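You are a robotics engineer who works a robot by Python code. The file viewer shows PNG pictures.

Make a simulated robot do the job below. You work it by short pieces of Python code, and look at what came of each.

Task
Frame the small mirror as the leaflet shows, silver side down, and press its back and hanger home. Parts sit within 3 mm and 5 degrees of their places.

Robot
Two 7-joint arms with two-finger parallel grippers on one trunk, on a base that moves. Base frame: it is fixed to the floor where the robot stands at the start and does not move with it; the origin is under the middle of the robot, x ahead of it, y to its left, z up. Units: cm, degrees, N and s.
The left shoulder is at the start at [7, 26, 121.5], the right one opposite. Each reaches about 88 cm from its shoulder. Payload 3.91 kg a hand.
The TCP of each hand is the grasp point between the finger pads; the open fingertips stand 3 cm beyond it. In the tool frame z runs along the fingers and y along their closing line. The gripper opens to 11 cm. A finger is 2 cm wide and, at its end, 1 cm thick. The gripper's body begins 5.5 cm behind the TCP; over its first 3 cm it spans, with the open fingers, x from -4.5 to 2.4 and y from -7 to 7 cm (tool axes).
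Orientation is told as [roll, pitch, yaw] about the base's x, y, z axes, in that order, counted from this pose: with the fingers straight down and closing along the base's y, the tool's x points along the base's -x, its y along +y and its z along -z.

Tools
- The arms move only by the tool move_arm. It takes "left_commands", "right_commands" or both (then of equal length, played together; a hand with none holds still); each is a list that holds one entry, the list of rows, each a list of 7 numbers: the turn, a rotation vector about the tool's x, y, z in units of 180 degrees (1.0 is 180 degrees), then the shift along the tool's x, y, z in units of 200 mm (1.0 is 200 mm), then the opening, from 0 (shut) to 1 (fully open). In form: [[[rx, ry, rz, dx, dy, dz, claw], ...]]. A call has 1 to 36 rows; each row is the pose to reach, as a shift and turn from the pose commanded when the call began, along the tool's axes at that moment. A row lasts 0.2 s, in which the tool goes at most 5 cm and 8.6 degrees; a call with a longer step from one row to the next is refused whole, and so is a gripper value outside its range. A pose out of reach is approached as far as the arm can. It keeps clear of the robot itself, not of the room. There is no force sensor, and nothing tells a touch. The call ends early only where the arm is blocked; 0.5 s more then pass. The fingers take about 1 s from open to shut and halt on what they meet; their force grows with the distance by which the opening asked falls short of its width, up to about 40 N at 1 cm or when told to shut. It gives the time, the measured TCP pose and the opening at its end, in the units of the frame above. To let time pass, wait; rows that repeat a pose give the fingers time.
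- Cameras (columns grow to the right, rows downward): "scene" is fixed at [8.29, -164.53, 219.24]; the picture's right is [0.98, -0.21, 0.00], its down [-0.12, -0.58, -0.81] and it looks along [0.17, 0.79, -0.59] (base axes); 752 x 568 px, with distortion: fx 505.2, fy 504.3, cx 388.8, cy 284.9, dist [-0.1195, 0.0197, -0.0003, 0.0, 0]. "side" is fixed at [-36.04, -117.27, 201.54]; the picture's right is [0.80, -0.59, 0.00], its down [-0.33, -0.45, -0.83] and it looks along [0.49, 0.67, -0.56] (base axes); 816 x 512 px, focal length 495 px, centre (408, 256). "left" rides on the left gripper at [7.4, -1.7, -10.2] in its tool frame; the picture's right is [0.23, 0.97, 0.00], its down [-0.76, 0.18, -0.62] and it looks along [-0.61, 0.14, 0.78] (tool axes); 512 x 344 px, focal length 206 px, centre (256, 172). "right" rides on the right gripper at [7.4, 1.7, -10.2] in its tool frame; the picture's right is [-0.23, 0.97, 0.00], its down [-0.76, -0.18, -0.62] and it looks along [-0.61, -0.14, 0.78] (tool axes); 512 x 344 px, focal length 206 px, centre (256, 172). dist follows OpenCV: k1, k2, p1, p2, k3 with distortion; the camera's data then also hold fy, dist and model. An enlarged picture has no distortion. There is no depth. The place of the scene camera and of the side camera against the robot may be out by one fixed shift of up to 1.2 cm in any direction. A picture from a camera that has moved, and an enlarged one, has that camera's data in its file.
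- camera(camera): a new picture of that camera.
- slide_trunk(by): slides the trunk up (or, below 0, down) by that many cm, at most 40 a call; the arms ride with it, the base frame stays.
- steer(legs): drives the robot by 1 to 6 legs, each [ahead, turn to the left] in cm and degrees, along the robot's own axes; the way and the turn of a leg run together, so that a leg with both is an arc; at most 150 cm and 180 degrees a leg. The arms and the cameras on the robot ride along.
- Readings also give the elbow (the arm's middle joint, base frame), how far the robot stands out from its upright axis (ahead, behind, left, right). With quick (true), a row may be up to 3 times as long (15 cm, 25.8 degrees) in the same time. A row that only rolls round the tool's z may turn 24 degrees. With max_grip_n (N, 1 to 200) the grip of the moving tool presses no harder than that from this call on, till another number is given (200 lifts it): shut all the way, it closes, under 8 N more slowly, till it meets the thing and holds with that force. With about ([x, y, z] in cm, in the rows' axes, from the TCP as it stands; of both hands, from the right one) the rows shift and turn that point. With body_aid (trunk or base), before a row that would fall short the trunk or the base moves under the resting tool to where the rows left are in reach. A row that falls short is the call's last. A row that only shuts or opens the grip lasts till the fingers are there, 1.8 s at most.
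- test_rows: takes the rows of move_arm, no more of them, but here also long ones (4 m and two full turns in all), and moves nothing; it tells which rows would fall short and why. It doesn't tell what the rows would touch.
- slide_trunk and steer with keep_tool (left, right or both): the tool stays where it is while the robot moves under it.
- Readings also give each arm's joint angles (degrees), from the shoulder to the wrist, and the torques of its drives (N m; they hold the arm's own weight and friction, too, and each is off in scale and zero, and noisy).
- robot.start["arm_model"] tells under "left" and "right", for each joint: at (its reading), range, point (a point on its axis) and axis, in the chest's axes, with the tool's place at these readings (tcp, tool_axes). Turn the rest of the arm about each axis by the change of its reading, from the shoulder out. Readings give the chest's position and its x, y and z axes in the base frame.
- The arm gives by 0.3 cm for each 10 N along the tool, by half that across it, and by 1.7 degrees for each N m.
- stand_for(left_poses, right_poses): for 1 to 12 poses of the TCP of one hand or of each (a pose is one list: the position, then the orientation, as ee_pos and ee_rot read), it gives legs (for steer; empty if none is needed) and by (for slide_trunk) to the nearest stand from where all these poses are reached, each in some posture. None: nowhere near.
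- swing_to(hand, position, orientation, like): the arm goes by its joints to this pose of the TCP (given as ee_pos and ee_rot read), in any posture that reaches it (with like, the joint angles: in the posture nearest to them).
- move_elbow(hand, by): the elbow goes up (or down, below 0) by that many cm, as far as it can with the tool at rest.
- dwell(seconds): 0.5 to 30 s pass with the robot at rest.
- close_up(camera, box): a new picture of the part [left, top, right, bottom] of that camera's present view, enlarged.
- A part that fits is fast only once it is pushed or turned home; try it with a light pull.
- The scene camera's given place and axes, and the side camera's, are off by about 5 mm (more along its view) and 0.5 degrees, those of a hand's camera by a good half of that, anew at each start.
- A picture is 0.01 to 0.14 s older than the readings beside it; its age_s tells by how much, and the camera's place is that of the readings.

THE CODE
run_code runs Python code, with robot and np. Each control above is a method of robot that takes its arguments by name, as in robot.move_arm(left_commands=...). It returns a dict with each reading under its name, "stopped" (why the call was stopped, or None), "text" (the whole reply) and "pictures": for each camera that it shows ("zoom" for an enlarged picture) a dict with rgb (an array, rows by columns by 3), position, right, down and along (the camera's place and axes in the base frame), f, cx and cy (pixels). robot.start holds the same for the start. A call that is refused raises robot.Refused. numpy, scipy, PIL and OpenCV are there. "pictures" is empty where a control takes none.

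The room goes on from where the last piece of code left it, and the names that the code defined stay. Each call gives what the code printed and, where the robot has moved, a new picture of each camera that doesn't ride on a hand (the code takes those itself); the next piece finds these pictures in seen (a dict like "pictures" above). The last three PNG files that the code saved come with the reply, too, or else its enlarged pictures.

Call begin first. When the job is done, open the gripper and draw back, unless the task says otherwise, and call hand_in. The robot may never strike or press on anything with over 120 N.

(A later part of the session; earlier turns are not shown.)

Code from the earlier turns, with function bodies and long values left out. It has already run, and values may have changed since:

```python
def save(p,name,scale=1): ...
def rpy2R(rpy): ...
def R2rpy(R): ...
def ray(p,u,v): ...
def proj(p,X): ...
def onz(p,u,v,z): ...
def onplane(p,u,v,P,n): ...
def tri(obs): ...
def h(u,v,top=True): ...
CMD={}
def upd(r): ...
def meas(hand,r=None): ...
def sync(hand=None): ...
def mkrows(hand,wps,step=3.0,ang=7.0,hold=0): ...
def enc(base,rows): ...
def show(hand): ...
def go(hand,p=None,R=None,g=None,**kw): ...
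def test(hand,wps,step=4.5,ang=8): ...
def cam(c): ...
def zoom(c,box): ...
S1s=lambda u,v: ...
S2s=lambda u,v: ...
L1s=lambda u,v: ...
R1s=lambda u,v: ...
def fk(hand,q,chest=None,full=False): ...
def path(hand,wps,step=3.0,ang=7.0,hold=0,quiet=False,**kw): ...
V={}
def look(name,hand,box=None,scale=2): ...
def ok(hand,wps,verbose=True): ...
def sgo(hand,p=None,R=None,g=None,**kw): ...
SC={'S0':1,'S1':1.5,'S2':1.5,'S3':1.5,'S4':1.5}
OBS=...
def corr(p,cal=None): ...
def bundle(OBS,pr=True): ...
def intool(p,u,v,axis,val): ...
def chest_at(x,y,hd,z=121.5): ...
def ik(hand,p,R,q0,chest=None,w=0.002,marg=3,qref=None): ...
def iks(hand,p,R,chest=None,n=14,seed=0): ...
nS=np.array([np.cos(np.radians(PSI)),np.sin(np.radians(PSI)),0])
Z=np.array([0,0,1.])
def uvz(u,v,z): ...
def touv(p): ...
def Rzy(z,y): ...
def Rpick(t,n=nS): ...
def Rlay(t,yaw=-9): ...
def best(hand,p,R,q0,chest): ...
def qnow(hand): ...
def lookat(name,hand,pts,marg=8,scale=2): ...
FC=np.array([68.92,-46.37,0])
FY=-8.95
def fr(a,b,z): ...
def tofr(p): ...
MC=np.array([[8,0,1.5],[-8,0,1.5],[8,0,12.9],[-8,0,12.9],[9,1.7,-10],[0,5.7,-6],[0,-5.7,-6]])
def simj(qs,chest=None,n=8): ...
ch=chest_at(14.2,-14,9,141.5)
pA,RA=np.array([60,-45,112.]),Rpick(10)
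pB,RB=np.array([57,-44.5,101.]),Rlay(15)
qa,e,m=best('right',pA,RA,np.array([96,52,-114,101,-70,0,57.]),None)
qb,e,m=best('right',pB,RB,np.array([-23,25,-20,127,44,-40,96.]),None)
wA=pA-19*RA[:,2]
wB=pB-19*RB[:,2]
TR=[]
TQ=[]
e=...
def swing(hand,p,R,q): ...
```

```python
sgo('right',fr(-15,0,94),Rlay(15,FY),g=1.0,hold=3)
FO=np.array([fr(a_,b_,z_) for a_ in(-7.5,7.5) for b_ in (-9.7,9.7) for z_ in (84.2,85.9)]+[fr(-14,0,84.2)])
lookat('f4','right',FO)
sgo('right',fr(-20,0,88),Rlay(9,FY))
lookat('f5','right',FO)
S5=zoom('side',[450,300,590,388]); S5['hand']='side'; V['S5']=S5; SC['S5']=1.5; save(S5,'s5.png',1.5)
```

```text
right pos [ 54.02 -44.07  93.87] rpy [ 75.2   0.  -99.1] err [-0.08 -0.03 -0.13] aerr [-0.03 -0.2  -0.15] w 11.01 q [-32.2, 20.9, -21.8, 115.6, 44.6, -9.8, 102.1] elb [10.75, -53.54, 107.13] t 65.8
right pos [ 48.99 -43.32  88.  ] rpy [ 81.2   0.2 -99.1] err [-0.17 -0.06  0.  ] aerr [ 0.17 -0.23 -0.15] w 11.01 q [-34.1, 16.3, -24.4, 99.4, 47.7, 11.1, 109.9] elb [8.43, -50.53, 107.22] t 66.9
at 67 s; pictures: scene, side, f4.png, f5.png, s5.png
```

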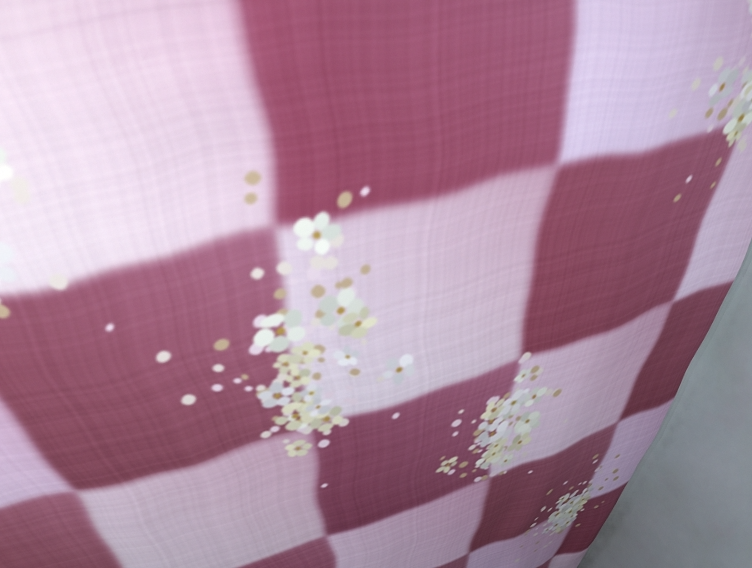

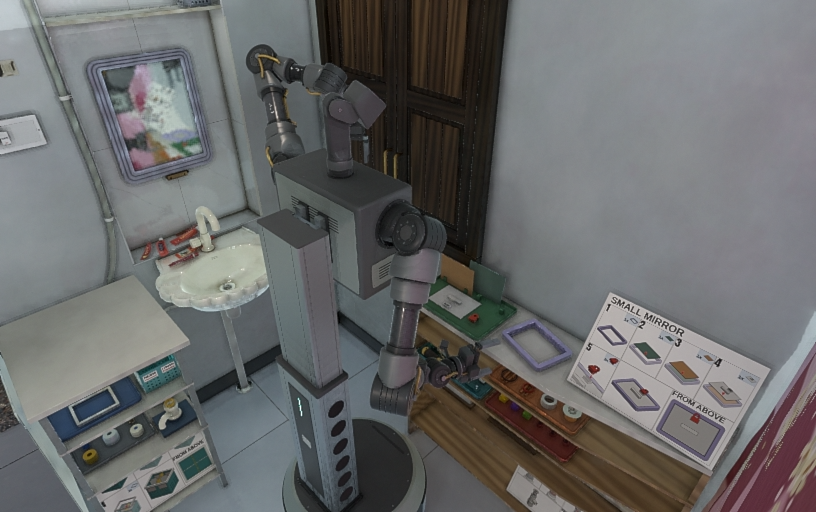

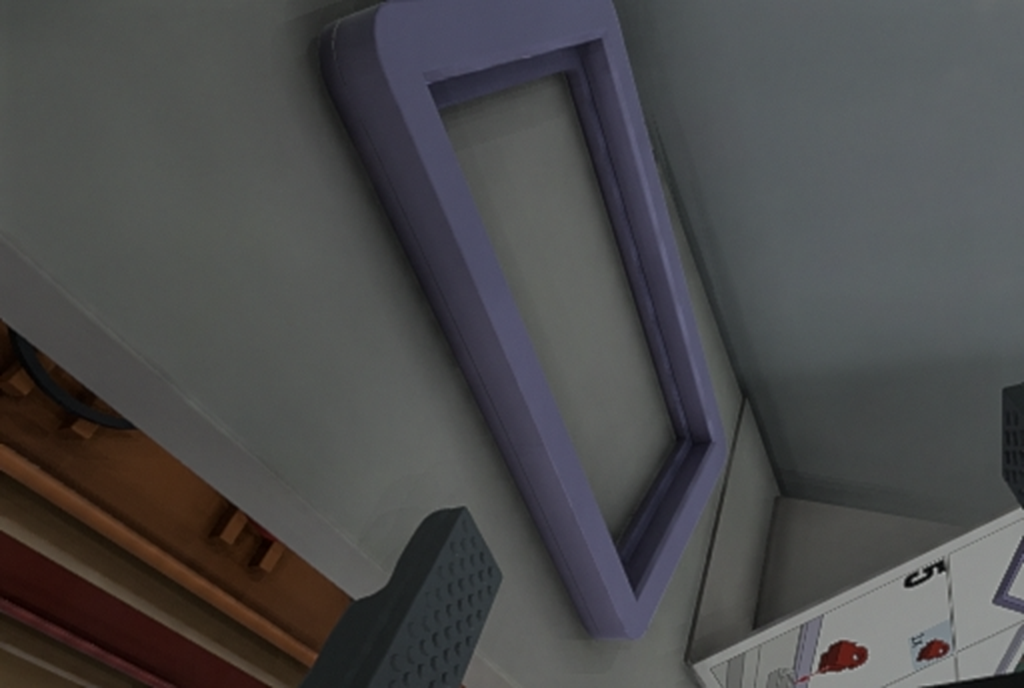

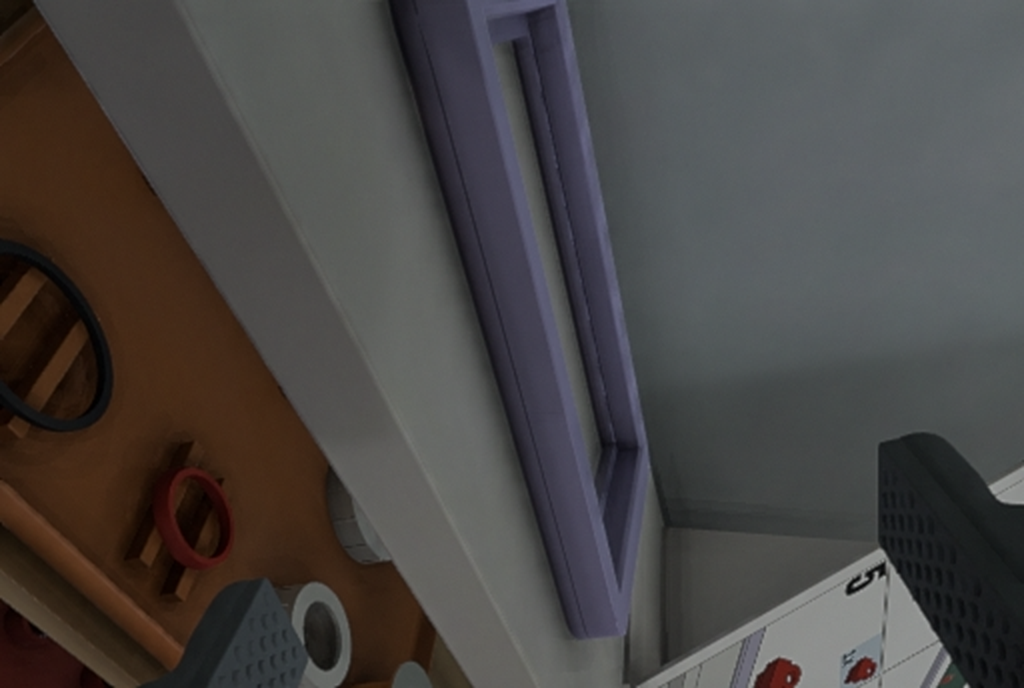

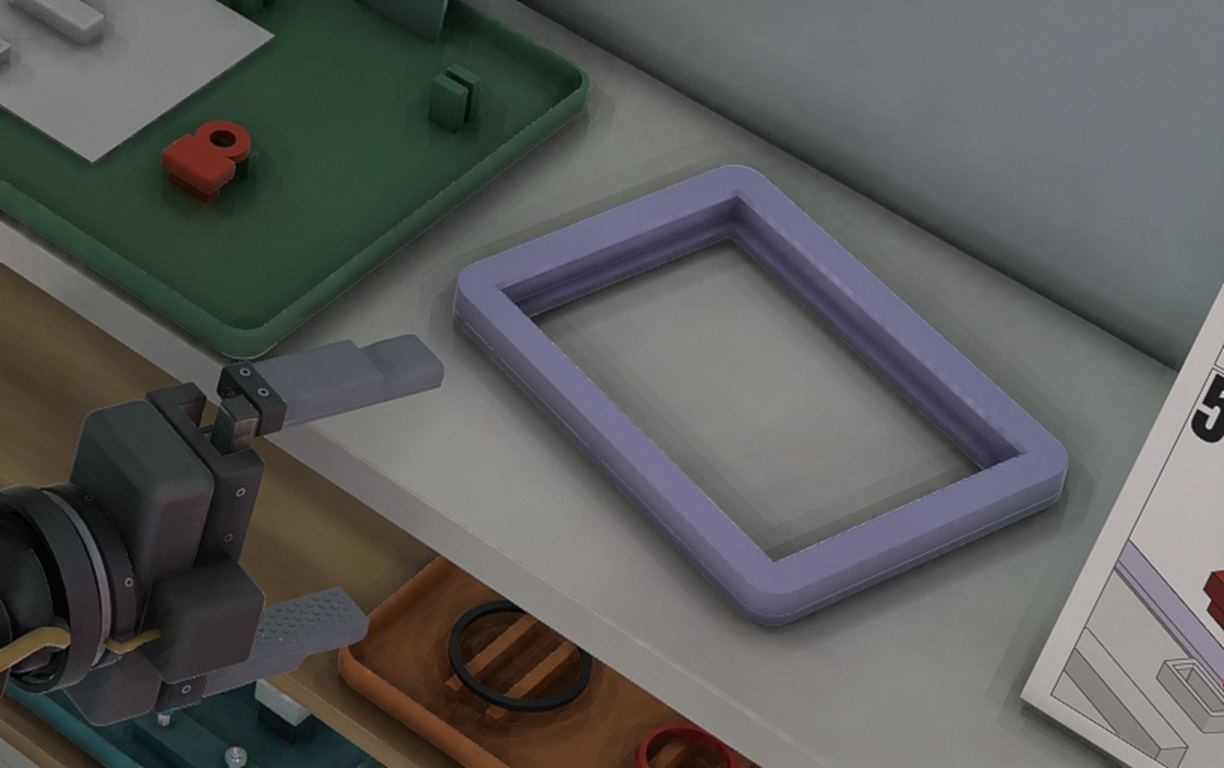

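```python
OBS['fNL'].update({'f4':(424,73),'S5':(496,288)}); OBS['fFL'].update({'f4':(606,37),'f5':(560,4),'S5':(738,192)}); OBS['fFR'].update({'f4':(714,443),'f5':(641,447),'S5':(1023,455)}); OBS['fNR'].update({'f4':(636,601),'f5':(619,597),'S5':(774,562)})
OBS['bFR']['S5']=(275,36); OBS['bNR']['S5']=(93,161)
del OBS['bNR']['R1']
P=bundle(OBS)
cv=lambda n,u,v:(corr(V[n]),u/SC.get(n,2),v/SC.get(n,2))
for n in ['fNL','fFL','fFR','fNR','wNL','wFL','wFR','wNR']: print(n,tofr(P[n]))
ea=fr(1,0,0)-fr(0,0,0); eb=fr(0,1,0)-fr(0,0,0)
print('win far face a=5.22')
for n,uv in [('f4',(566,71)),('f4',(578,68)),('f4',(679,440)),('f4',(690,441)),('f5',(604,446)),('f5',(615,446)),('f5',(513,41)),('f5',(527,38)),('f5',(558,250)),('f5',(574,250))]:
    print(n,uv,tofr(onplane(*cv(n,*uv),fr(5.22,0,0),ea)))
print('outer near top', [tofr(onz(*cv('f3',*uv),85.9)) for uv in [(250,75),(800,18)]],[tofr(onz(*cv('f1',*uv),85.9)) for uv in [(790,200),(745,520)]])
print('near face a=-7.4')
for uv in [(393,20),(413,20),(464,20),(527,480),(543,480),(570,480)]: print(uv,tofr(onplane(*cv('f5',*uv),fr(-7.4,0,0),ea)))
print('shelf edge')
for zt in (83.9,84.1,84.3):
    print(zt,[touv(onz(*cv(n,*uv),zt)) for n,uv in [('f5',(172,0)),('f5',(530,688)),('f4',(0,235)),('f1',(922,0)),('f1',(932,440))]])
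```

```text
left [-0.07 -0.12  0.38 -0.52  0.03  0.18] sd [0.22 0.27 0.2  0.23 0.18 0.16]
right [ 0.26 -0.06  0.24 -0.14  0.13  0.04] sd [0.15 0.14 0.11 0.06 0.07 0.07]
side [-0.09  0.09 -0.05 -0.44  0.75  0.52] sd [0.19 0.18 0.14 0.58 0.64 0.32]
bFR [ 68.96 -20.3   84.7 ] sd [0.04 0.05 0.07] {'a2z': 0.01, 'a3z': 0.05, 'a4z': 0.2, 'a5z': 0.12, 'L1z': 0.1, 'R1': 0.15, 'S1': 0.07, 'S2': 0.03, 'S4': 0.03, 'S5': 0.01}
bNR [ 57.51 -21.76  84.74] sd [0.05 0.05 0.07] {'a2z': 0.03, 'a5z': 0.08, 'L1z': 0.02, 'S1': 0.01, 'S2': 0.03, 'S4': 0.03, 'S5': 0.01}
bNL [55.46 -5.96 84.66] sd [0.06 0.08 0.09] {'a2z': 0.08, 'a3z': 0.1, 'a5z': 0.04, 'L1z': 0.03, 'S1': 0.07, 'S2': 0.01}
bFL [66.99 -4.41 84.63] sd [0.07 0.08 0.1 ] {'a2z': 0.06, 'a3z': 0.13, 'a4z': 0.12, 'a5z': 0.01, 'L1z': 0.01, 'S1': 0.05, 'S2': 0.02}
mBR [ 74.16 -24.47  84.61] sd [0.05 0.05 0.08] {'a2z': 0.08, 'a3z': 0.09, 'a4z': 0.13, 'a5z': 0.15, 'L1z': 0.03, 'S1': 0.14, 'S4': 0.14}
mTR [ 75.79 -24.21  95.87] sd [0.06 0.06 0.06] {'a2z': 0.02, 'a3z': 0.05, 'a4z': 0.07, 'S1': 0.03, 'S4': 0.05}
mTL [73.43 -8.53 95.72] sd [0.09 0.1  0.09] {'a2z': 0.1, 'a3z': 0.02, 'a4z': 0.22, 'L1z': 0.05}
cTR [ 69.46 -14.57  95.89] sd [0.06 0.07 0.07] {'a2z': 0.14, 'a3z': 0.08, 'a4z': 0.16, 'a5z': 0.24, 'L1z': 0.09, 'S1': 0.06}
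cTL [67.47  1.02 95.72] sd [0.09 0.12 0.11] {'a2z': 0.03, 'L1z': 0.03}
cBR [ 69.41 -14.55  84.63] sd [0.06 0.07 0.1 ] {'a3z': 0.07, 'a4z': 0.12, 'a5z': 0.05, 'L1z': 0.01, 'S1': 0.1}
winBR [77.91 -9.62 96.72] sd [0.09 0.12 0.16] {'a2z': 0.1, 'a4z': 0.22}
winFR [ 74.04 -10.42  97.12] sd [0.08 0.11 0.15] {'a2z': 0.1, 'a4z': 0.14}
fFR [ 73.58 -55.31  85.7 ] sd [0.07 0.04 0.06] {'f1': 0.1, 'f3': 0.02, 'f4': 0.06, 'f5': 0.06, 'S5': 0.11}
fNR [ 61.75 -53.51  85.85] sd [0.03 0.03 0.05] {'f1': 0.01, 'f2': 0.13, 'f3': 0.04, 'f4': 0.07, 'f5': 0.2, 'S5': 0.07}
fNL [ 64.27 -37.39  85.82] sd [0.03 0.03 0.05] {'f1': 0.07, 'f2': 0.07, 'f3': 0.03, 'a1z': 0.03, 'f4': 0.11, 'S5': 0.04}
fFL [ 75.88 -39.31  85.84] sd [0.06 0.05 0.05] {'f1': 0.06, 'f3': 0.1, 'a1z': 0.11, 'S4': 0.07, 'f4': 0.1, 'f5': 0.26, 'S5': 0.08}
wFR [ 72.95 -54.46  84.28] sd [0.07 0.05 0.19] {'f1': 0.05, 'f3': 0.06}
wNR [ 62.65 -52.84  84.43] sd [0.04 0.04 0.13] {'f1': 0.0, 'f2': 0.08, 'f3': 0.06}
wNL [ 64.92 -38.28  84.48] sd [0.03 0.05 0.13] {'f1': 0.06, 'f2': 0.02, 'f3': 0.02, 'a1z': 0.09}
wFL [ 75.19 -39.89  84.46] sd [0.05 0.06 0.19] {'f1': 0.06, 'f2': 0.01, 'f3': 0.1, 'a1z': 0.06}
fNL [-5.99  8.14 85.82]
fFL [ 5.78  8.05 85.84]
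fFR [ 6.  -8.1 85.7]
fNR [-5.97 -8.17 85.85]
wNL [-5.21  7.37 84.48]
wFL [ 5.19  7.37 84.46]
wFR [ 5.24 -7.36 84.28]
wNR [-5.19 -7.36 84.43]
win far face a=5.22
f4 (566, 71) [ 5.22  7.53 84.22]
f4 (578, 68) [ 5.22  7.51 84.71]
f4 (679, 440) [ 5.22 -7.3  84.3 ]
f4 (690, 441) [ 5.22 -7.41 84.84]
f5 (604, 446) [ 5.22 -7.5  84.19]
f5 (615, 446) [ 5.22 -7.58 84.68]
f5 (513, 41) [ 5.22  7.32 84.08]
f5 (527, 38) [ 5.22  7.29 84.58]
f5 (558, 250) [ 5.22  0.7  84.06]
f5 (574, 250) [ 5.22  0.57 84.67]
outer near top [array([-7.37, -5.2 , 85.9 ]), array([-7.36,  6.33, 85.9 ])] [array([-7.39, -5.29, 85.9 ]), array([-7.41,  4.6 , 85.9 ])]
near face a=-7.4
(393, 20) [-7.4   8.23 84.08]
(413, 20) [-7.4   8.12 84.53]
(464, 20) [-7.4   7.85 85.65]
(527, 480) [-7.4  -2.92 84.15]
(543, 480) [-7.4  -3.   84.64]
(570, 480) [-7.4  -3.14 85.45]
shelf edge
83.9 [array([ 49.24, -41.81,  83.9 ]), array([ 48.93, -58.41,  83.9 ]), array([ 49.55, -43.14,  83.9 ]), array([ 49.64, -60.62,  83.9 ]), array([ 49.62, -47.82,  83.9 ])]
84.1 [array([ 48.87, -41.74,  84.1 ]), array([ 48.57, -57.89,  84.1 ]), array([ 49.43, -43.11,  84.1 ]), array([ 49.72, -60.64,  84.1 ]), array([ 49.7 , -47.95,  84.1 ])]
84.3 [array([ 48.49, -41.68,  84.3 ]), array([ 48.2 , -57.37,  84.3 ]), array([ 49.3 , -43.08,  84.3 ]), array([ 49.81, -60.67,  84.3 ]), array([ 49.79, -48.08,  84.3 ])]
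at 67 s; pictures: none, as the robot has not moved
```

```python
test('right',[(fr(-16,0,97),Rlay(20,FY),0),(fr(-8,0,93),Rlay(90-1e-3,FY),0),(fr(-8,0,89),None,0)])
for nm,p_,R_ in [('down-99',fr(-8,0,89),rpy2R([0,0,FY-90])),('down-9',fr(-8,0,89),rpy2R([0,0,FY])),('down171',fr(-8,0,89),rpy2R([0,0,FY+180])),('down171t',fr(-8,0,89),rpy2R([0,20,FY+180]))]:
    print(nm); iks('right',p_,R_,n=10)
```

```text
right hand would fall short: row 8, 9, 10, 11, 12, 13 (row 8: the arm can't take that pose from this posture; short by 0.8 cm and 6.0 degrees; another posture of the arm reaches the last pose; with body_aid the robot looks for a place from which the rows are in reach)
down-99
   [ 66. -20. 104.  98.  71. -26. -58.] elbow [ 56.08 -23.41 123.16]
   [   4.   13.   -1.  101.   41. -110.   69.] elbow [ 31.88 -45.85 102.36]
   [  45.   53.  -71.   97.  -74.  -28. -126.] elbow [ 47.92 -63.59 121.89]
down-9
   [  65.  -20.  103.   98.   71.  -26. -148.] elbow [ 56.06 -23.41 123.13]
   [ 37.  51. -57.  96. -81. -31. 142.] elbow [ 46.37 -63.06 119.32]
down171
   [  11.   -8.   41.  101.  -42. -110. -161.] elbow [ 34.15 -34.04 102.41]
   [ 40.  51. -62.  96. -79. -30. -38.] elbow [ 46.93 -63.3  120.26]
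down171t
   [   5.   -4.   42.  107.  -81.  -88. -123.] elbow [ 30.39 -37.1  101.43]
   [ 27.  56. -58. 109. -59. -52. -45.] elbow [ 41.84 -66.1  118.97]
at 67 s; pictures: scene, side
```

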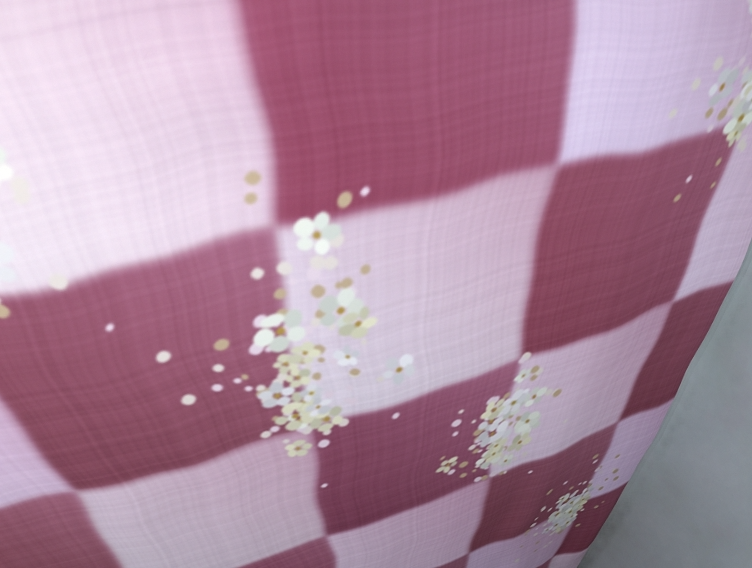

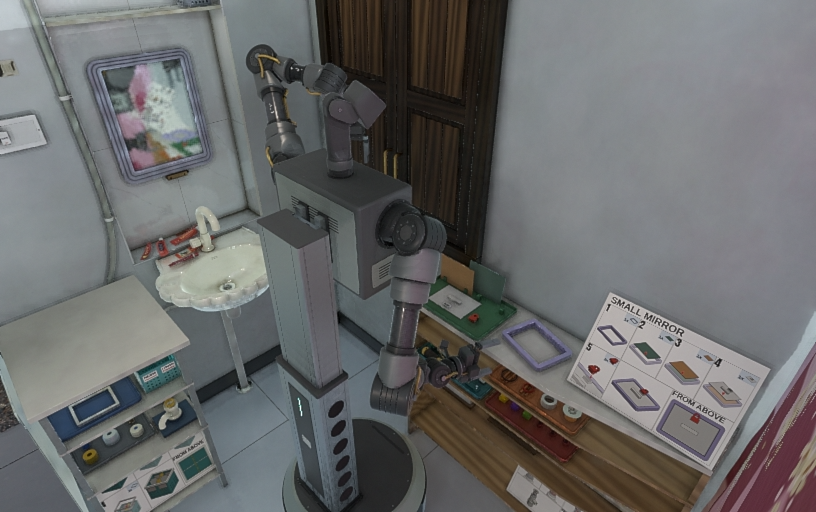

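```python
def to_down():
    path('right',[(None,None,None)] ,quiet=True) if False else None
    sgo('right',pB,RB,quiet=True)
    for i in (7,5,3): swing('right',*TR[i],TQ[i])
    swing('right',pA,RA,TQ[0])
def to_lay():
    sgo('right',pA,RA,quiet=True)
    for i in (3,5,7,10): swing('right',*TR[i],TQ[i])
sgo('right',fr(-20,0,96),Rlay(12,FY),g=0.0)
to_down()
RD=rpy2R([0,0,FY])
sgo('right',fr(-6.7,0,98),rpy2R([0,0,60]))
sgo('right',fr(-6.7,0,90),RD)
def probe(hand,p0,R,zs,lim=0.2):
    out=[]
    for z in zs:
        r=go(hand,[p0[0],p0[1],z],R,quiet=True,hold=1)
        m=meas(hand)[0]; e=m[2]-z
        print(round(z,2),m,'dz',round(e,2),r[hand+'_joint torques'])
        out.append(e)
        if e-out[0]>lim: break
    return out
probe('right',fr(-6.7,0,0),RD,np.arange(89.4,88.2,-0.1))
go('right',fr(-6.7,0,91))
```

```text
right pos [ 49.14 -43.54  96.06] rpy [ 77.8  -0.3 -99.1] err [-0.02 -0.28  0.06] aerr [-0.26  0.24 -0.15] w 0.01 q [-39.7, 20.0, -23.8, 120.7, 47.7, -2.7, 99.0] elb [6.42, -53.48, 109.74] t 68.0
right pos [ 54.96 -37.43 115.21] rpy [ 95.9 -30.1 -40.5] err [-0.02  0.07  0.08] aerr [-0.31  0.03  0.12] w 0.01 q [-9.1, 78.7, -54.0, 131.7, 39.2, 17.0, 102.5] elb [31.56, -74.89, 128.9] t 71.9
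right pos [ 49.5  -37.04 114.82] rpy [ 68.3 -60.4  10.3] err [-0.06  0.01 -0.01] aerr [ 0.02 -0.13 -0.27] w 0.01 q [11.0, 91.1, -61.5, 131.6, 8.2, 29.5, 74.3] elb [32.68, -75.53, 137.47] t 73.7
right pos [ 50.69 -39.76 110.63] rpy [  4.1 -48.2  83.8] err [ 0.04  0.05 -0.  ] aerr [ 0.04 -0.15 -0.2 ] w 0.01 q [39.1, 88.6, -64.2, 133.3, -35.2, 14.0, 53.6] elb [34.37, -75.3, 137.06] t 76.3
right pos [ 59.92 -45.   112.03] rpy [-10.1  -0.2  97.1] err [-0.08  0.    0.03] aerr [ 0.21 -0.07 -0.2 ] w 0.01 q [107.5, 62.6, -116.6, 133.6, -73.1, -11.2, 70.5] elb [49.05, -67.41, 143.8] t 79.2
right pos [ 62.12 -45.38  97.91] rpy [ 0.1  0.1 59.8] err [-0.18 -0.05 -0.09] aerr [-0.04  0.14 -0.2 ] w 0.01 q [88.0, 54.0, -121.1, 110.0, -59.4, -11.7, 92.4] elb [53.94, -63.43, 136.7] t 81.1
right pos [ 62.37 -45.4   89.98] rpy [-0.1 -0.1 -9. ] err [ 0.07 -0.07 -0.02] aerr [-0.11 -0.08 -0.05] w 0.01 q [73.6, 51.2, -114.9, 99.0, -54.0, -15.7, 153.1] elb [53.47, -62.05, 130.48] t 83.5
89.4 [ 62.42 -45.42  89.48] dz 0.08 [16.23, 4.46, 7.68, 0.95, 0.09, -0.02, -0.02]
89.3 [ 62.29 -45.44  89.24] dz -0.06 [15.47, 3.82, 7.67, 0.61, 0.05, 0.13, -0.03]
89.2 [ 62.38 -45.3   89.23] dz 0.03 [15.57, 3.89, 7.8, -0.02, 0.02, -0.06, 0.02]
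89.1 [ 62.4  -45.31  89.21] dz 0.11 [15.6, 4.1, 7.2, 0.85, -0.01, -0.01, 0.02]
89.0 [ 62.17 -45.32  88.96] dz -0.04 [16.18, 4.8, 7.4, 0.75, -0.08, 0.05, 0.03]
88.9 [ 62.24 -45.41  88.89] dz -0.01 [16.01, 4.27, 7.19, 0.44, -0.01, 0.03, 0.0]
88.8 [ 62.29 -45.19  88.76] dz -0.04 [15.67, 4.27, 7.26, 0.65, 0.04, 0.05, -0.07]
88.7 [ 62.22 -45.31  88.66] dz -0.04 [15.88, 3.96, 7.2, 0.2, 0.04, 0.05, -0.12]
88.6 [ 62.15 -45.37  88.65] dz 0.05 [15.88, 4.44, 7.56, 0.89, 0.1, 0.07, -0.03]
88.5 [ 62.17 -45.37  88.64] dz 0.14 [15.57, 4.04, 7.03, 0.74, 0.07, 0.03, -0.03]
88.4 [ 62.21 -45.27  88.37] dz -0.03 [15.7, 4.64, 7.58, 0.34, -0.05, -0.03, -0.01]
88.3 [ 62.33 -45.33  88.24] dz -0.06 [16.15, 4.52, 7.35, 0.52, -0.07, -0.01, -0.03]
88.2 [ 62.27 -45.35  88.18] dz -0.02 [15.32, 4.59, 7.54, 0.1, 0.14, 0.0, -0.11]
right pos [ 62.25 -45.32  91.17] rpy [-0.1 -0.2 -8.9] err [-0.05  0.01  0.17] aerr [-0.13 -0.18  0.05] w 0.01 q [75.4, 51.8, -115.4, 101.1, -55.1, -15.8, 154.5] elb [53.58, -62.5, 131.3] t 90.9
at 91 s; pictures: scene, side
```

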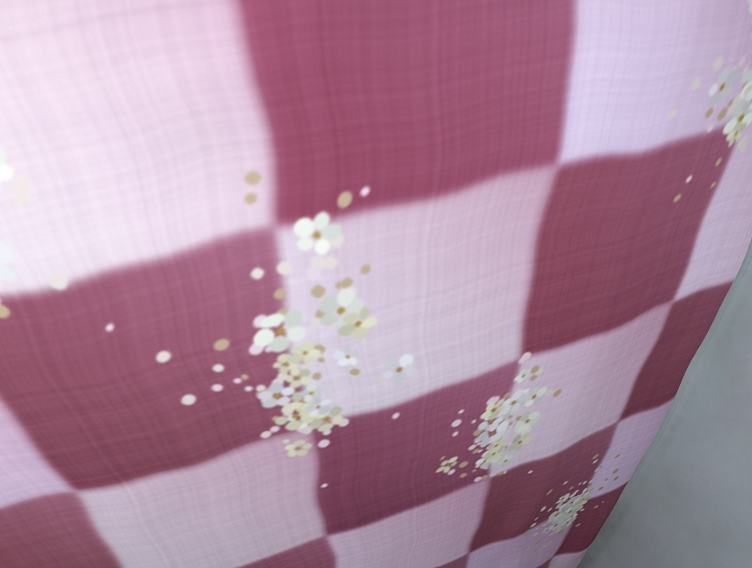

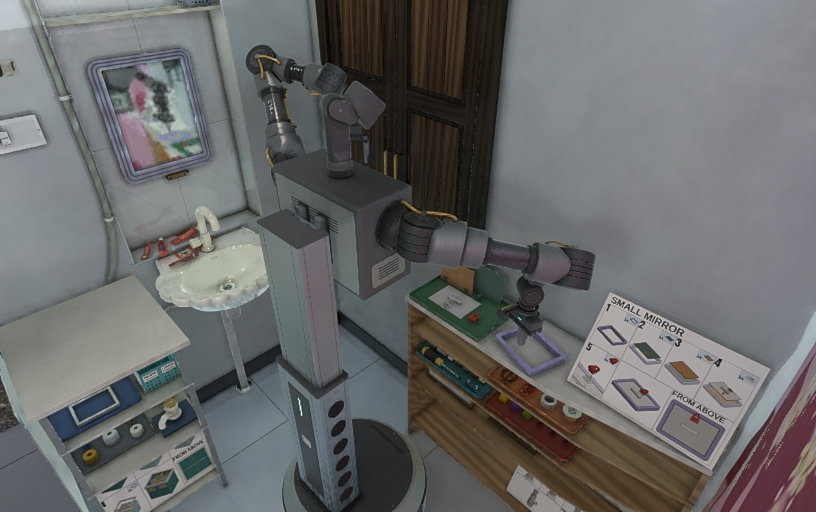

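```python
def sidez(name,box=[450,300,590,388]):
    p=zoom('side',box); p['hand']='side'; V[name]=p; SC[name]=1.5; save(p,name+'.png',1.5); return p
sidez('S6',[470,305,590,385])
look('g1','right')
```

```text
at 91 s; pictures: S6.png, g1.png
```

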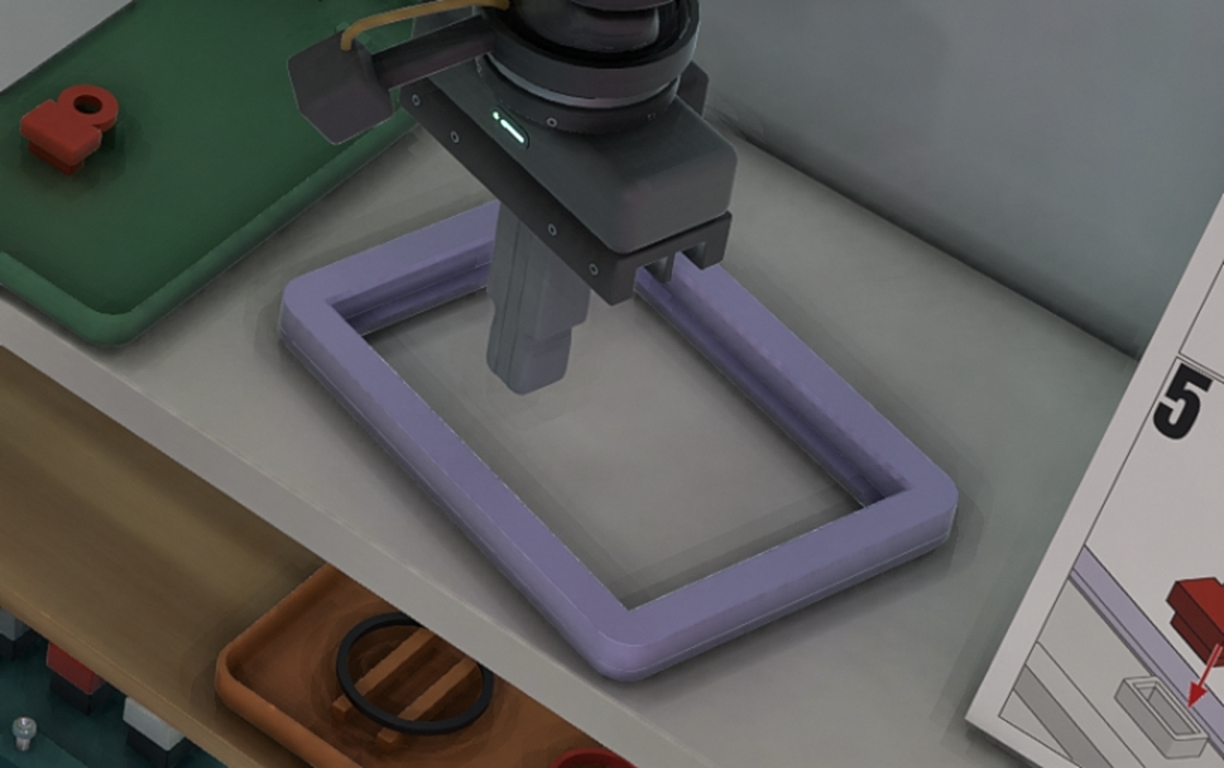

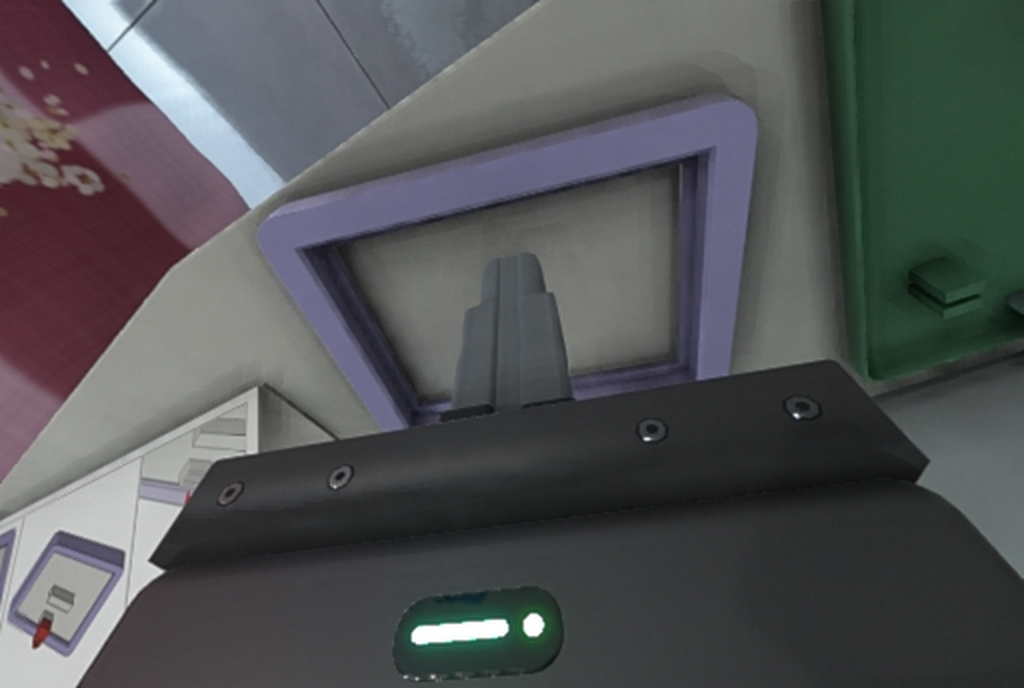

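```python
for n,uv in [('NL',(325,302)),('FR',(911,489)),('NR',(628,611))]: print(n,tofr(onz(*cv('S6',*uv),85.82)))
for n,uv in [('NL',(715,147)),('NR',(293,249))]: print(n,tofr(onz(*cv('g1',*uv),85.82)))
print('hanger hole',onz(*cv('S6',88,104),86.5),onz(*cv('S5',224,139),86.5))
sgo('right',fr(-3,0,98),RD,g=1.0,hold=3)
look('g2','right',[110,10,400,205])
sidez('S7',[420,255,590,385])
```

```text
NL [-8.99  7.76 85.82]
FR [ 2.92 -8.55 85.82]
NR [-8.94 -8.49 85.82]
NL [-8.78  7.59 85.82]
NR [-8.75 -8.77 85.82]
hanger hole [ 61.2  -25.25  86.5 ] [ 61.2  -25.31  86.5 ]
right pos [ 66.   -45.94  98.17] rpy [ 0.  -0.3 -8.9] err [ 0.04 -0.04  0.17] aerr [-0.05 -0.3   0.05] w 11.02 q [85.6, 53.5, -114.0, 102.4, -63.4, -8.3, 155.5] elb [53.65, -63.1, 135.43] t 92.2
at 92 s; pictures: scene, side, g2.png, S7.png
```

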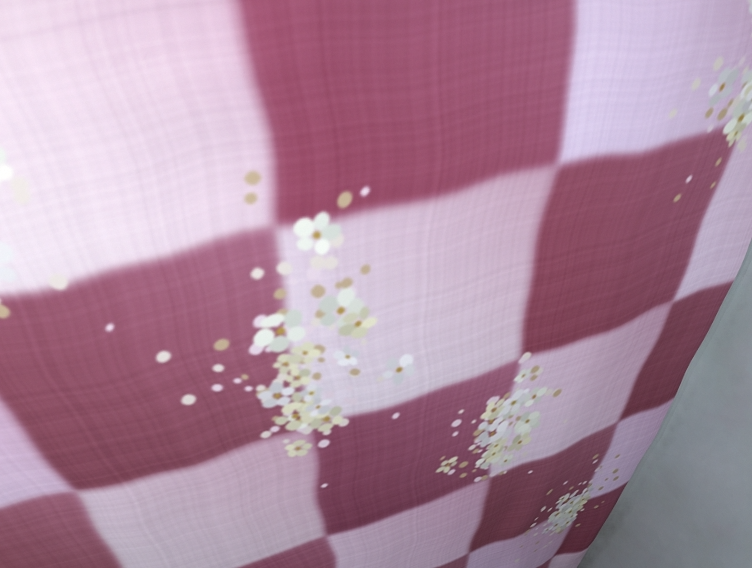

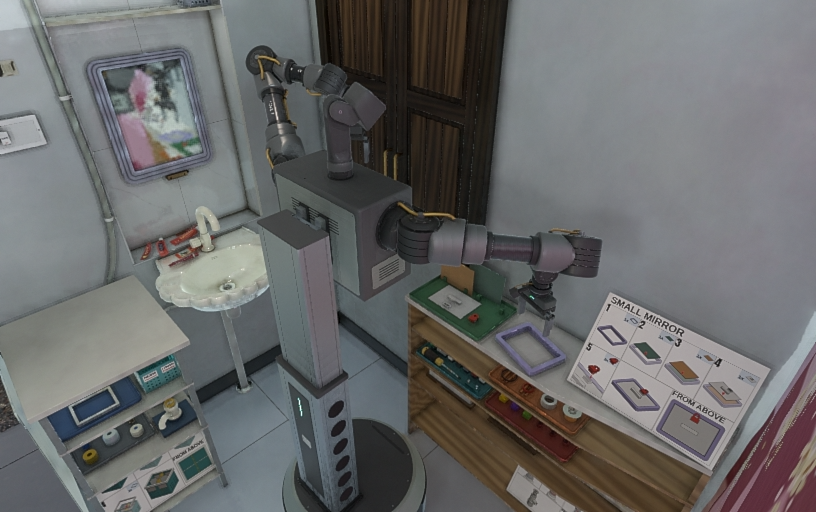

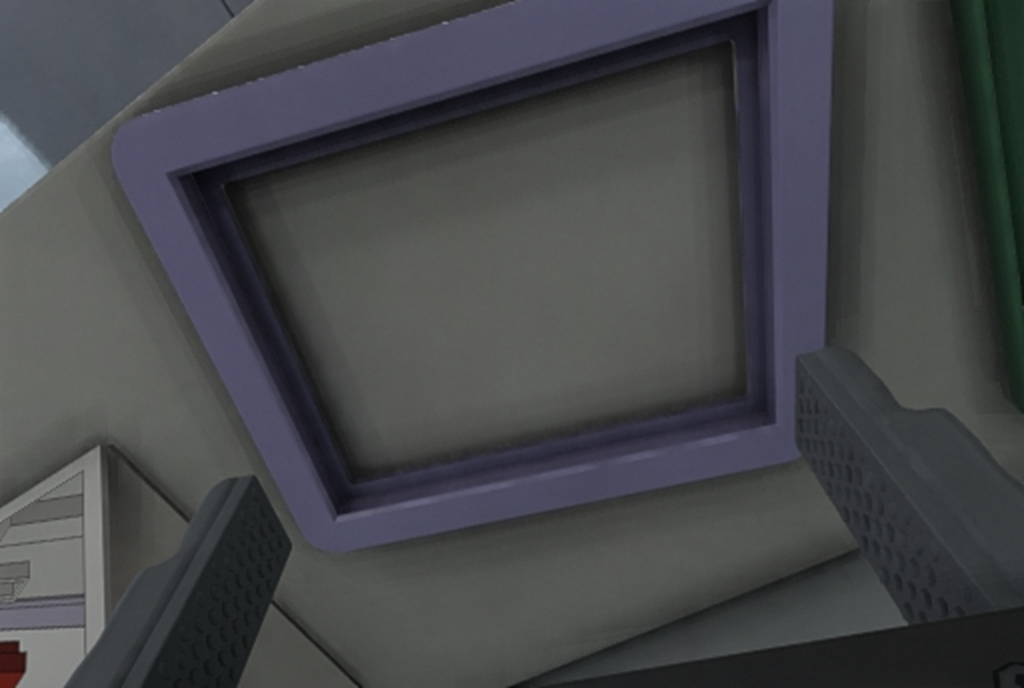

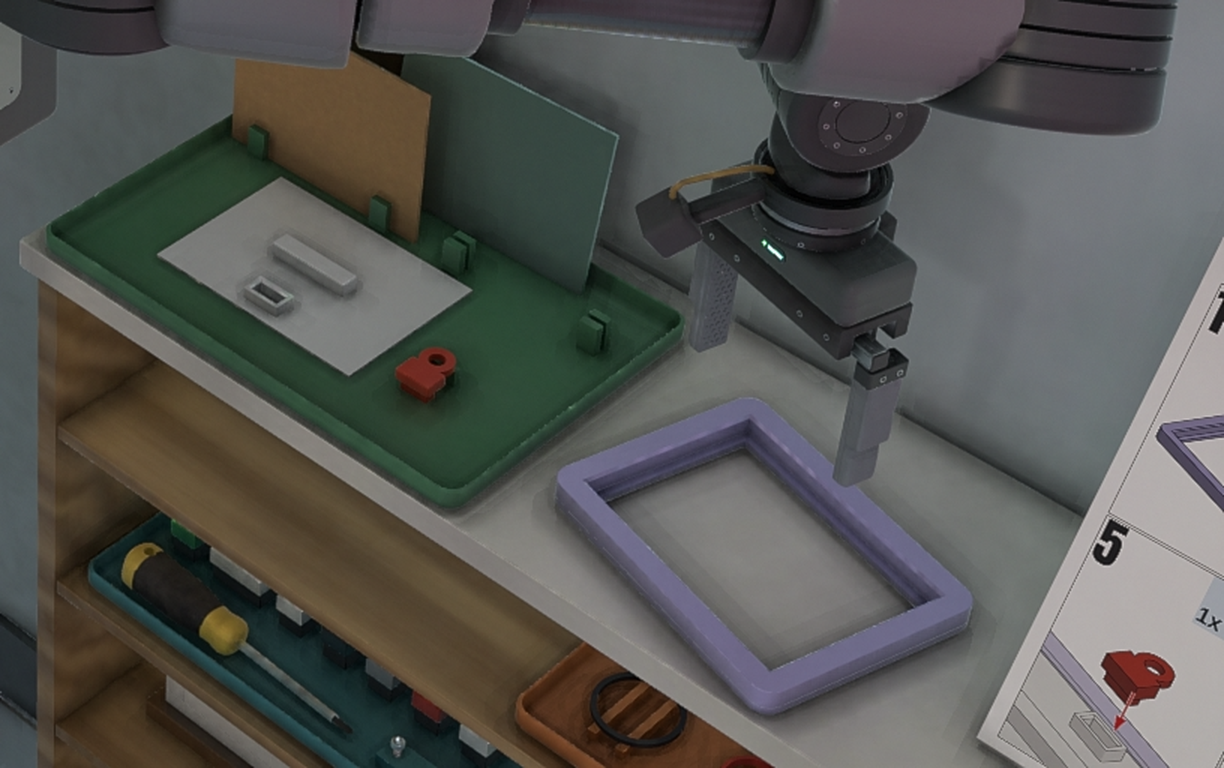

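```python
ZR=85.82
CORN={'NL':(-5.98,8.14),'FL':(5.98,8.14),'FR':(5.98,-8.14),'NR':(-5.98,-8.14)}
def fit2d(A,B):
    A=np.array(A,float);B=np.array(B,float); a0,b0=A.mean(0),B.mean(0); H=(A-a0).T@(B-b0)
    th=np.arctan2(H[0,1]-H[1,0],H[0,0]+H[1,1]); Rm=np.array([[np.cos(th),-np.sin(th)],[np.sin(th),np.cos(th)]])
    t=b0-Rm@a0; return t,np.degrees(th),B-(A@Rm.T+t)
def fitframe(obs,setit=True):
    global FC,FY
    t,th,res=fit2d([CORN[c] for v,c,uv in obs],[onz(*cv(v,*uv),ZR)[:2] for v,c,uv in obs])
    print('frame',t,round(th,2),'res',res.tolist().__repr__()[:0],np.round(np.linalg.norm(res,axis=1),2))
    if setit: FC=np.array([t[0],t[1],0]); FY=th
fitframe([('g2','NR',(166,173)),('g2','FR',(335,519)),('g2','FL',(776,426))],False)
fitframe([('S7','NL',(584,482)),('S7','FL',(750,417)),('S7','FR',(941,598)),('S7','NR',(771,671))],False)
fitframe([('g2','NR',(166,173)),('g2','FR',(335,519)),('g2','FL',(776,426)),('S7','NL',(584,482)),('S7','FL',(750,417)),('S7','FR',(941,598)),('S7','NR',(771,671)),('g1','NL',(715,147)),('g1','NR',(293,249))])
RD=rpy2R([0,0,FY])
sgo('right',fr(-6.7,0,90),RD,g=0,hold=3)
sidez('S8',[480,315,580,385])
probe('right',fr(-6.7,0,0),RD,np.arange(89.2,88.3,-0.1),lim=0.35)
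look('g3','right',[190,80,330,174])
go('right',fr(-6.7,0,91))
```

```text
frame [ 65.79 -46.43] -8.66 res  [0.08 0.11 0.12]
frame [ 65.81 -46.33] -9.04 res  [0.06 0.09 0.19 0.22]
frame [ 65.87 -46.4 ] -8.87 res  [0.05 0.12 0.19 0.06 0.12 0.28 0.19 0.22 0.25]
right pos [ 59.13 -45.42  90.11] rpy [-0.2  0.1 -8.9] err [-0.12 -0.05  0.11] aerr [-0.18  0.13 -0.03] w 0.0 q [73.2, 53.7, -115.4, 106.0, -54.4, -19.6, 156.2] elb [52.63, -63.34, 130.21] t 93.7
89.2 [ 59.24 -45.27  89.35] dz 0.15 [14.16, 5.29, 6.83, 0.82, 0.03, 0.08, 0.01]
89.1 [ 59.29 -45.4   89.22] dz 0.12 [15.09, 3.85, 6.51, 1.12, -0.04, -0.01, 0.01]
89.0 [ 59.26 -45.27  88.99] dz -0.01 [14.8, 4.31, 7.03, 1.52, -0.01, -0.04, -0.05]
88.9 [ 59.24 -45.45  88.9 ] dz -0.0 [14.9, 4.25, 7.49, 1.21, 0.05, 0.06, 0.0]
88.8 [ 59.24 -45.45  88.9 ] dz 0.1 [13.87, 3.64, 6.9, 0.45, 0.3, 0.19, -0.06]
88.7 [ 59.24 -45.45  88.9 ] dz 0.2 [13.77, 3.19, 5.73, 1.06, 0.22, 0.22, 0.03]
88.6 [ 59.24 -45.45  88.9 ] dz 0.3 [11.89, 2.58, 5.8, 0.58, 0.65, 0.2, 0.0]
88.5 [ 59.24 -45.45  88.9 ] dz 0.4 [11.09, 2.35, 5.72, 0.49, 0.74, 0.22, -0.04]
88.4 [ 59.24 -45.45  88.9 ] dz 0.5 [11.75, 2.45, 5.16, -0.4, 0.81, -0.09, 0.03]
88.3 [ 59.24 -45.45  88.9 ] dz 0.6 [11.21, 1.95, 4.96, -0.54, 1.01, -0.07, -0.02]
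right pos [ 59.14 -45.28  91.01] rpy [-0.2  0.1 -8.9] err [-0.11  0.09  0.01] aerr [-0.18  0.13 -0.03] w 0.0 q [75.0, 54.1, -115.9, 107.2, -55.4, -19.1, 157.3] elb [52.42, -63.54, 130.91] t 99.6
at 100 s; pictures: scene, side, S8.png, g3.png
```

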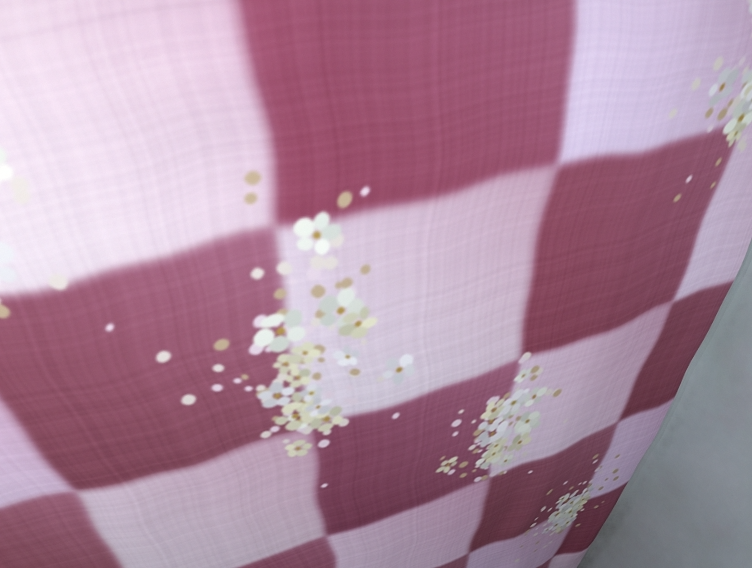

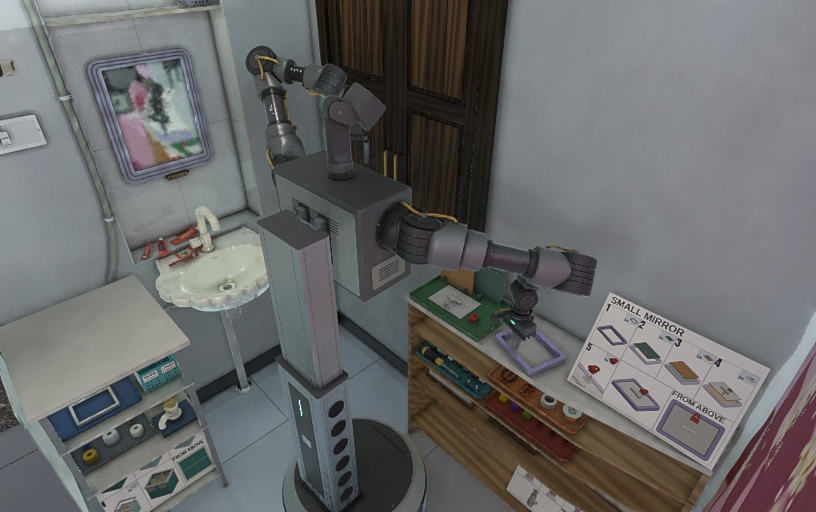

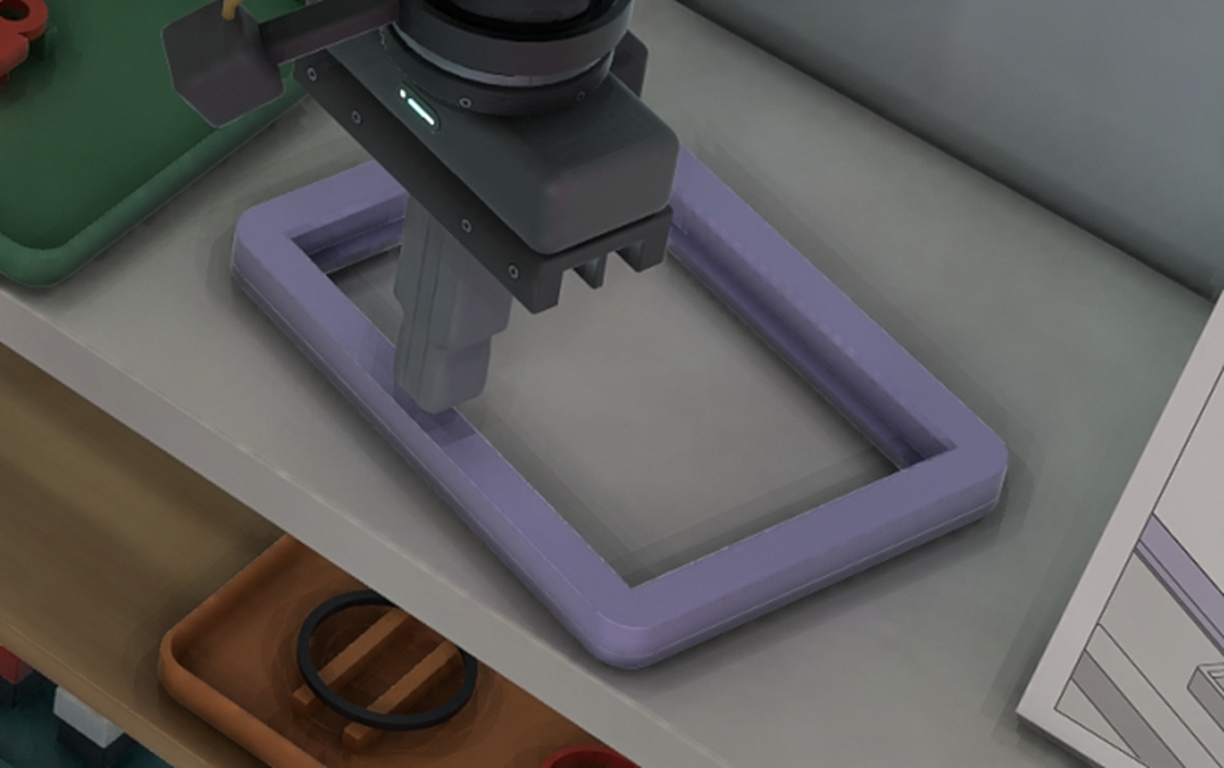

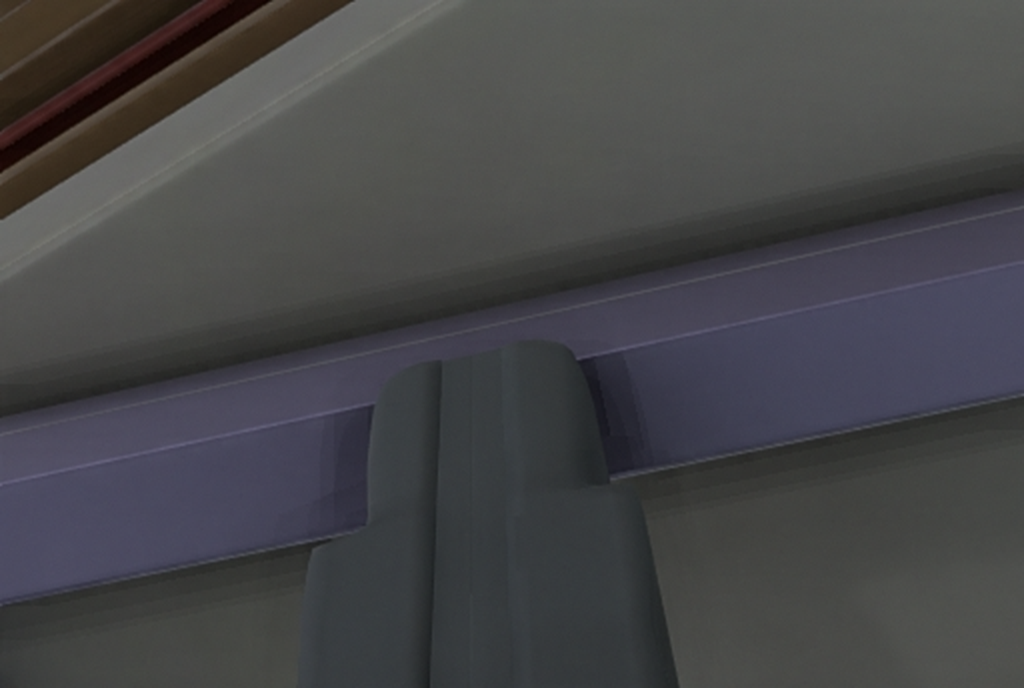

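```python
ZR=85.86
ym=np.radians(8.56); nM=np.array([np.cos(ym),np.sin(ym),0]); tM=np.array([-nM[1],nM[0],0])
mtop=(P['mTR']+P['mTL'])/2+0.15*nM; mtop[2]=95.8
mbot=mtop-1.65*nM-11.25*Z
R25=Rpick(25,nM)
def tcp_for_edge(E,R,depth,yoff=0): return E-R@np.array([0,yoff,3-depth])
pin=tcp_for_edge(mtop,R25,1.5,-0.5); phov=pin-4*R25[:,2]
print(mtop,pin,phov)
sgo('right',fr(-5,2,104),rpy2R([0,0,50]),g=0.25)
sgo('right',uvz(62,-30,106),R25)
sgo('right',phov,R25)
print(ok('right',[(pin,R25,None),(pin-3*nM,Rpick(8,nM),None)]))
look('m1','right',[150,60,390,220])
sidez('S9',[440,235,540,325])
```

```text
[ 74.76 -16.35  95.8 ] [ 73.68 -16.51  96.95] [ 72.01 -16.76 100.57]
right pos [ 61.23 -43.54 104.05] rpy [-0.2  0.2 50.2] err [-0.01  0.11  0.05] aerr [-0.28 -0.03  0.2 ] w 2.71 q [94.0, 54.8, -115.3, 119.2, -69.7, -8.6, 111.2] elb [53.35, -64.07, 139.48] t 101.9
right pos [ 65.38 -21.9  106.18] rpy [-25.1   0.   98.7] err [ 0.07 -0.02  0.18] aerr [ 0.02 -0.1   0.14] w 2.71 q [95.1, 20.3, -115.1, 121.1, -71.8, -32.5, 100.2] elb [62.53, -43.19, 140.43] t 104.0
right pos [ 72.13 -16.76 100.46] rpy [-25.   -0.1  98.6] err [ 0.12  0.   -0.11] aerr [0.1  0.01 0.04] w 2.71 q [87.1, 15.0, -114.0, 97.2, -61.9, -30.6, 80.9] elb [62.83, -39.65, 135.36] t 105.4
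True
at 105 s; pictures: scene, side, m1.png, S9.png
```

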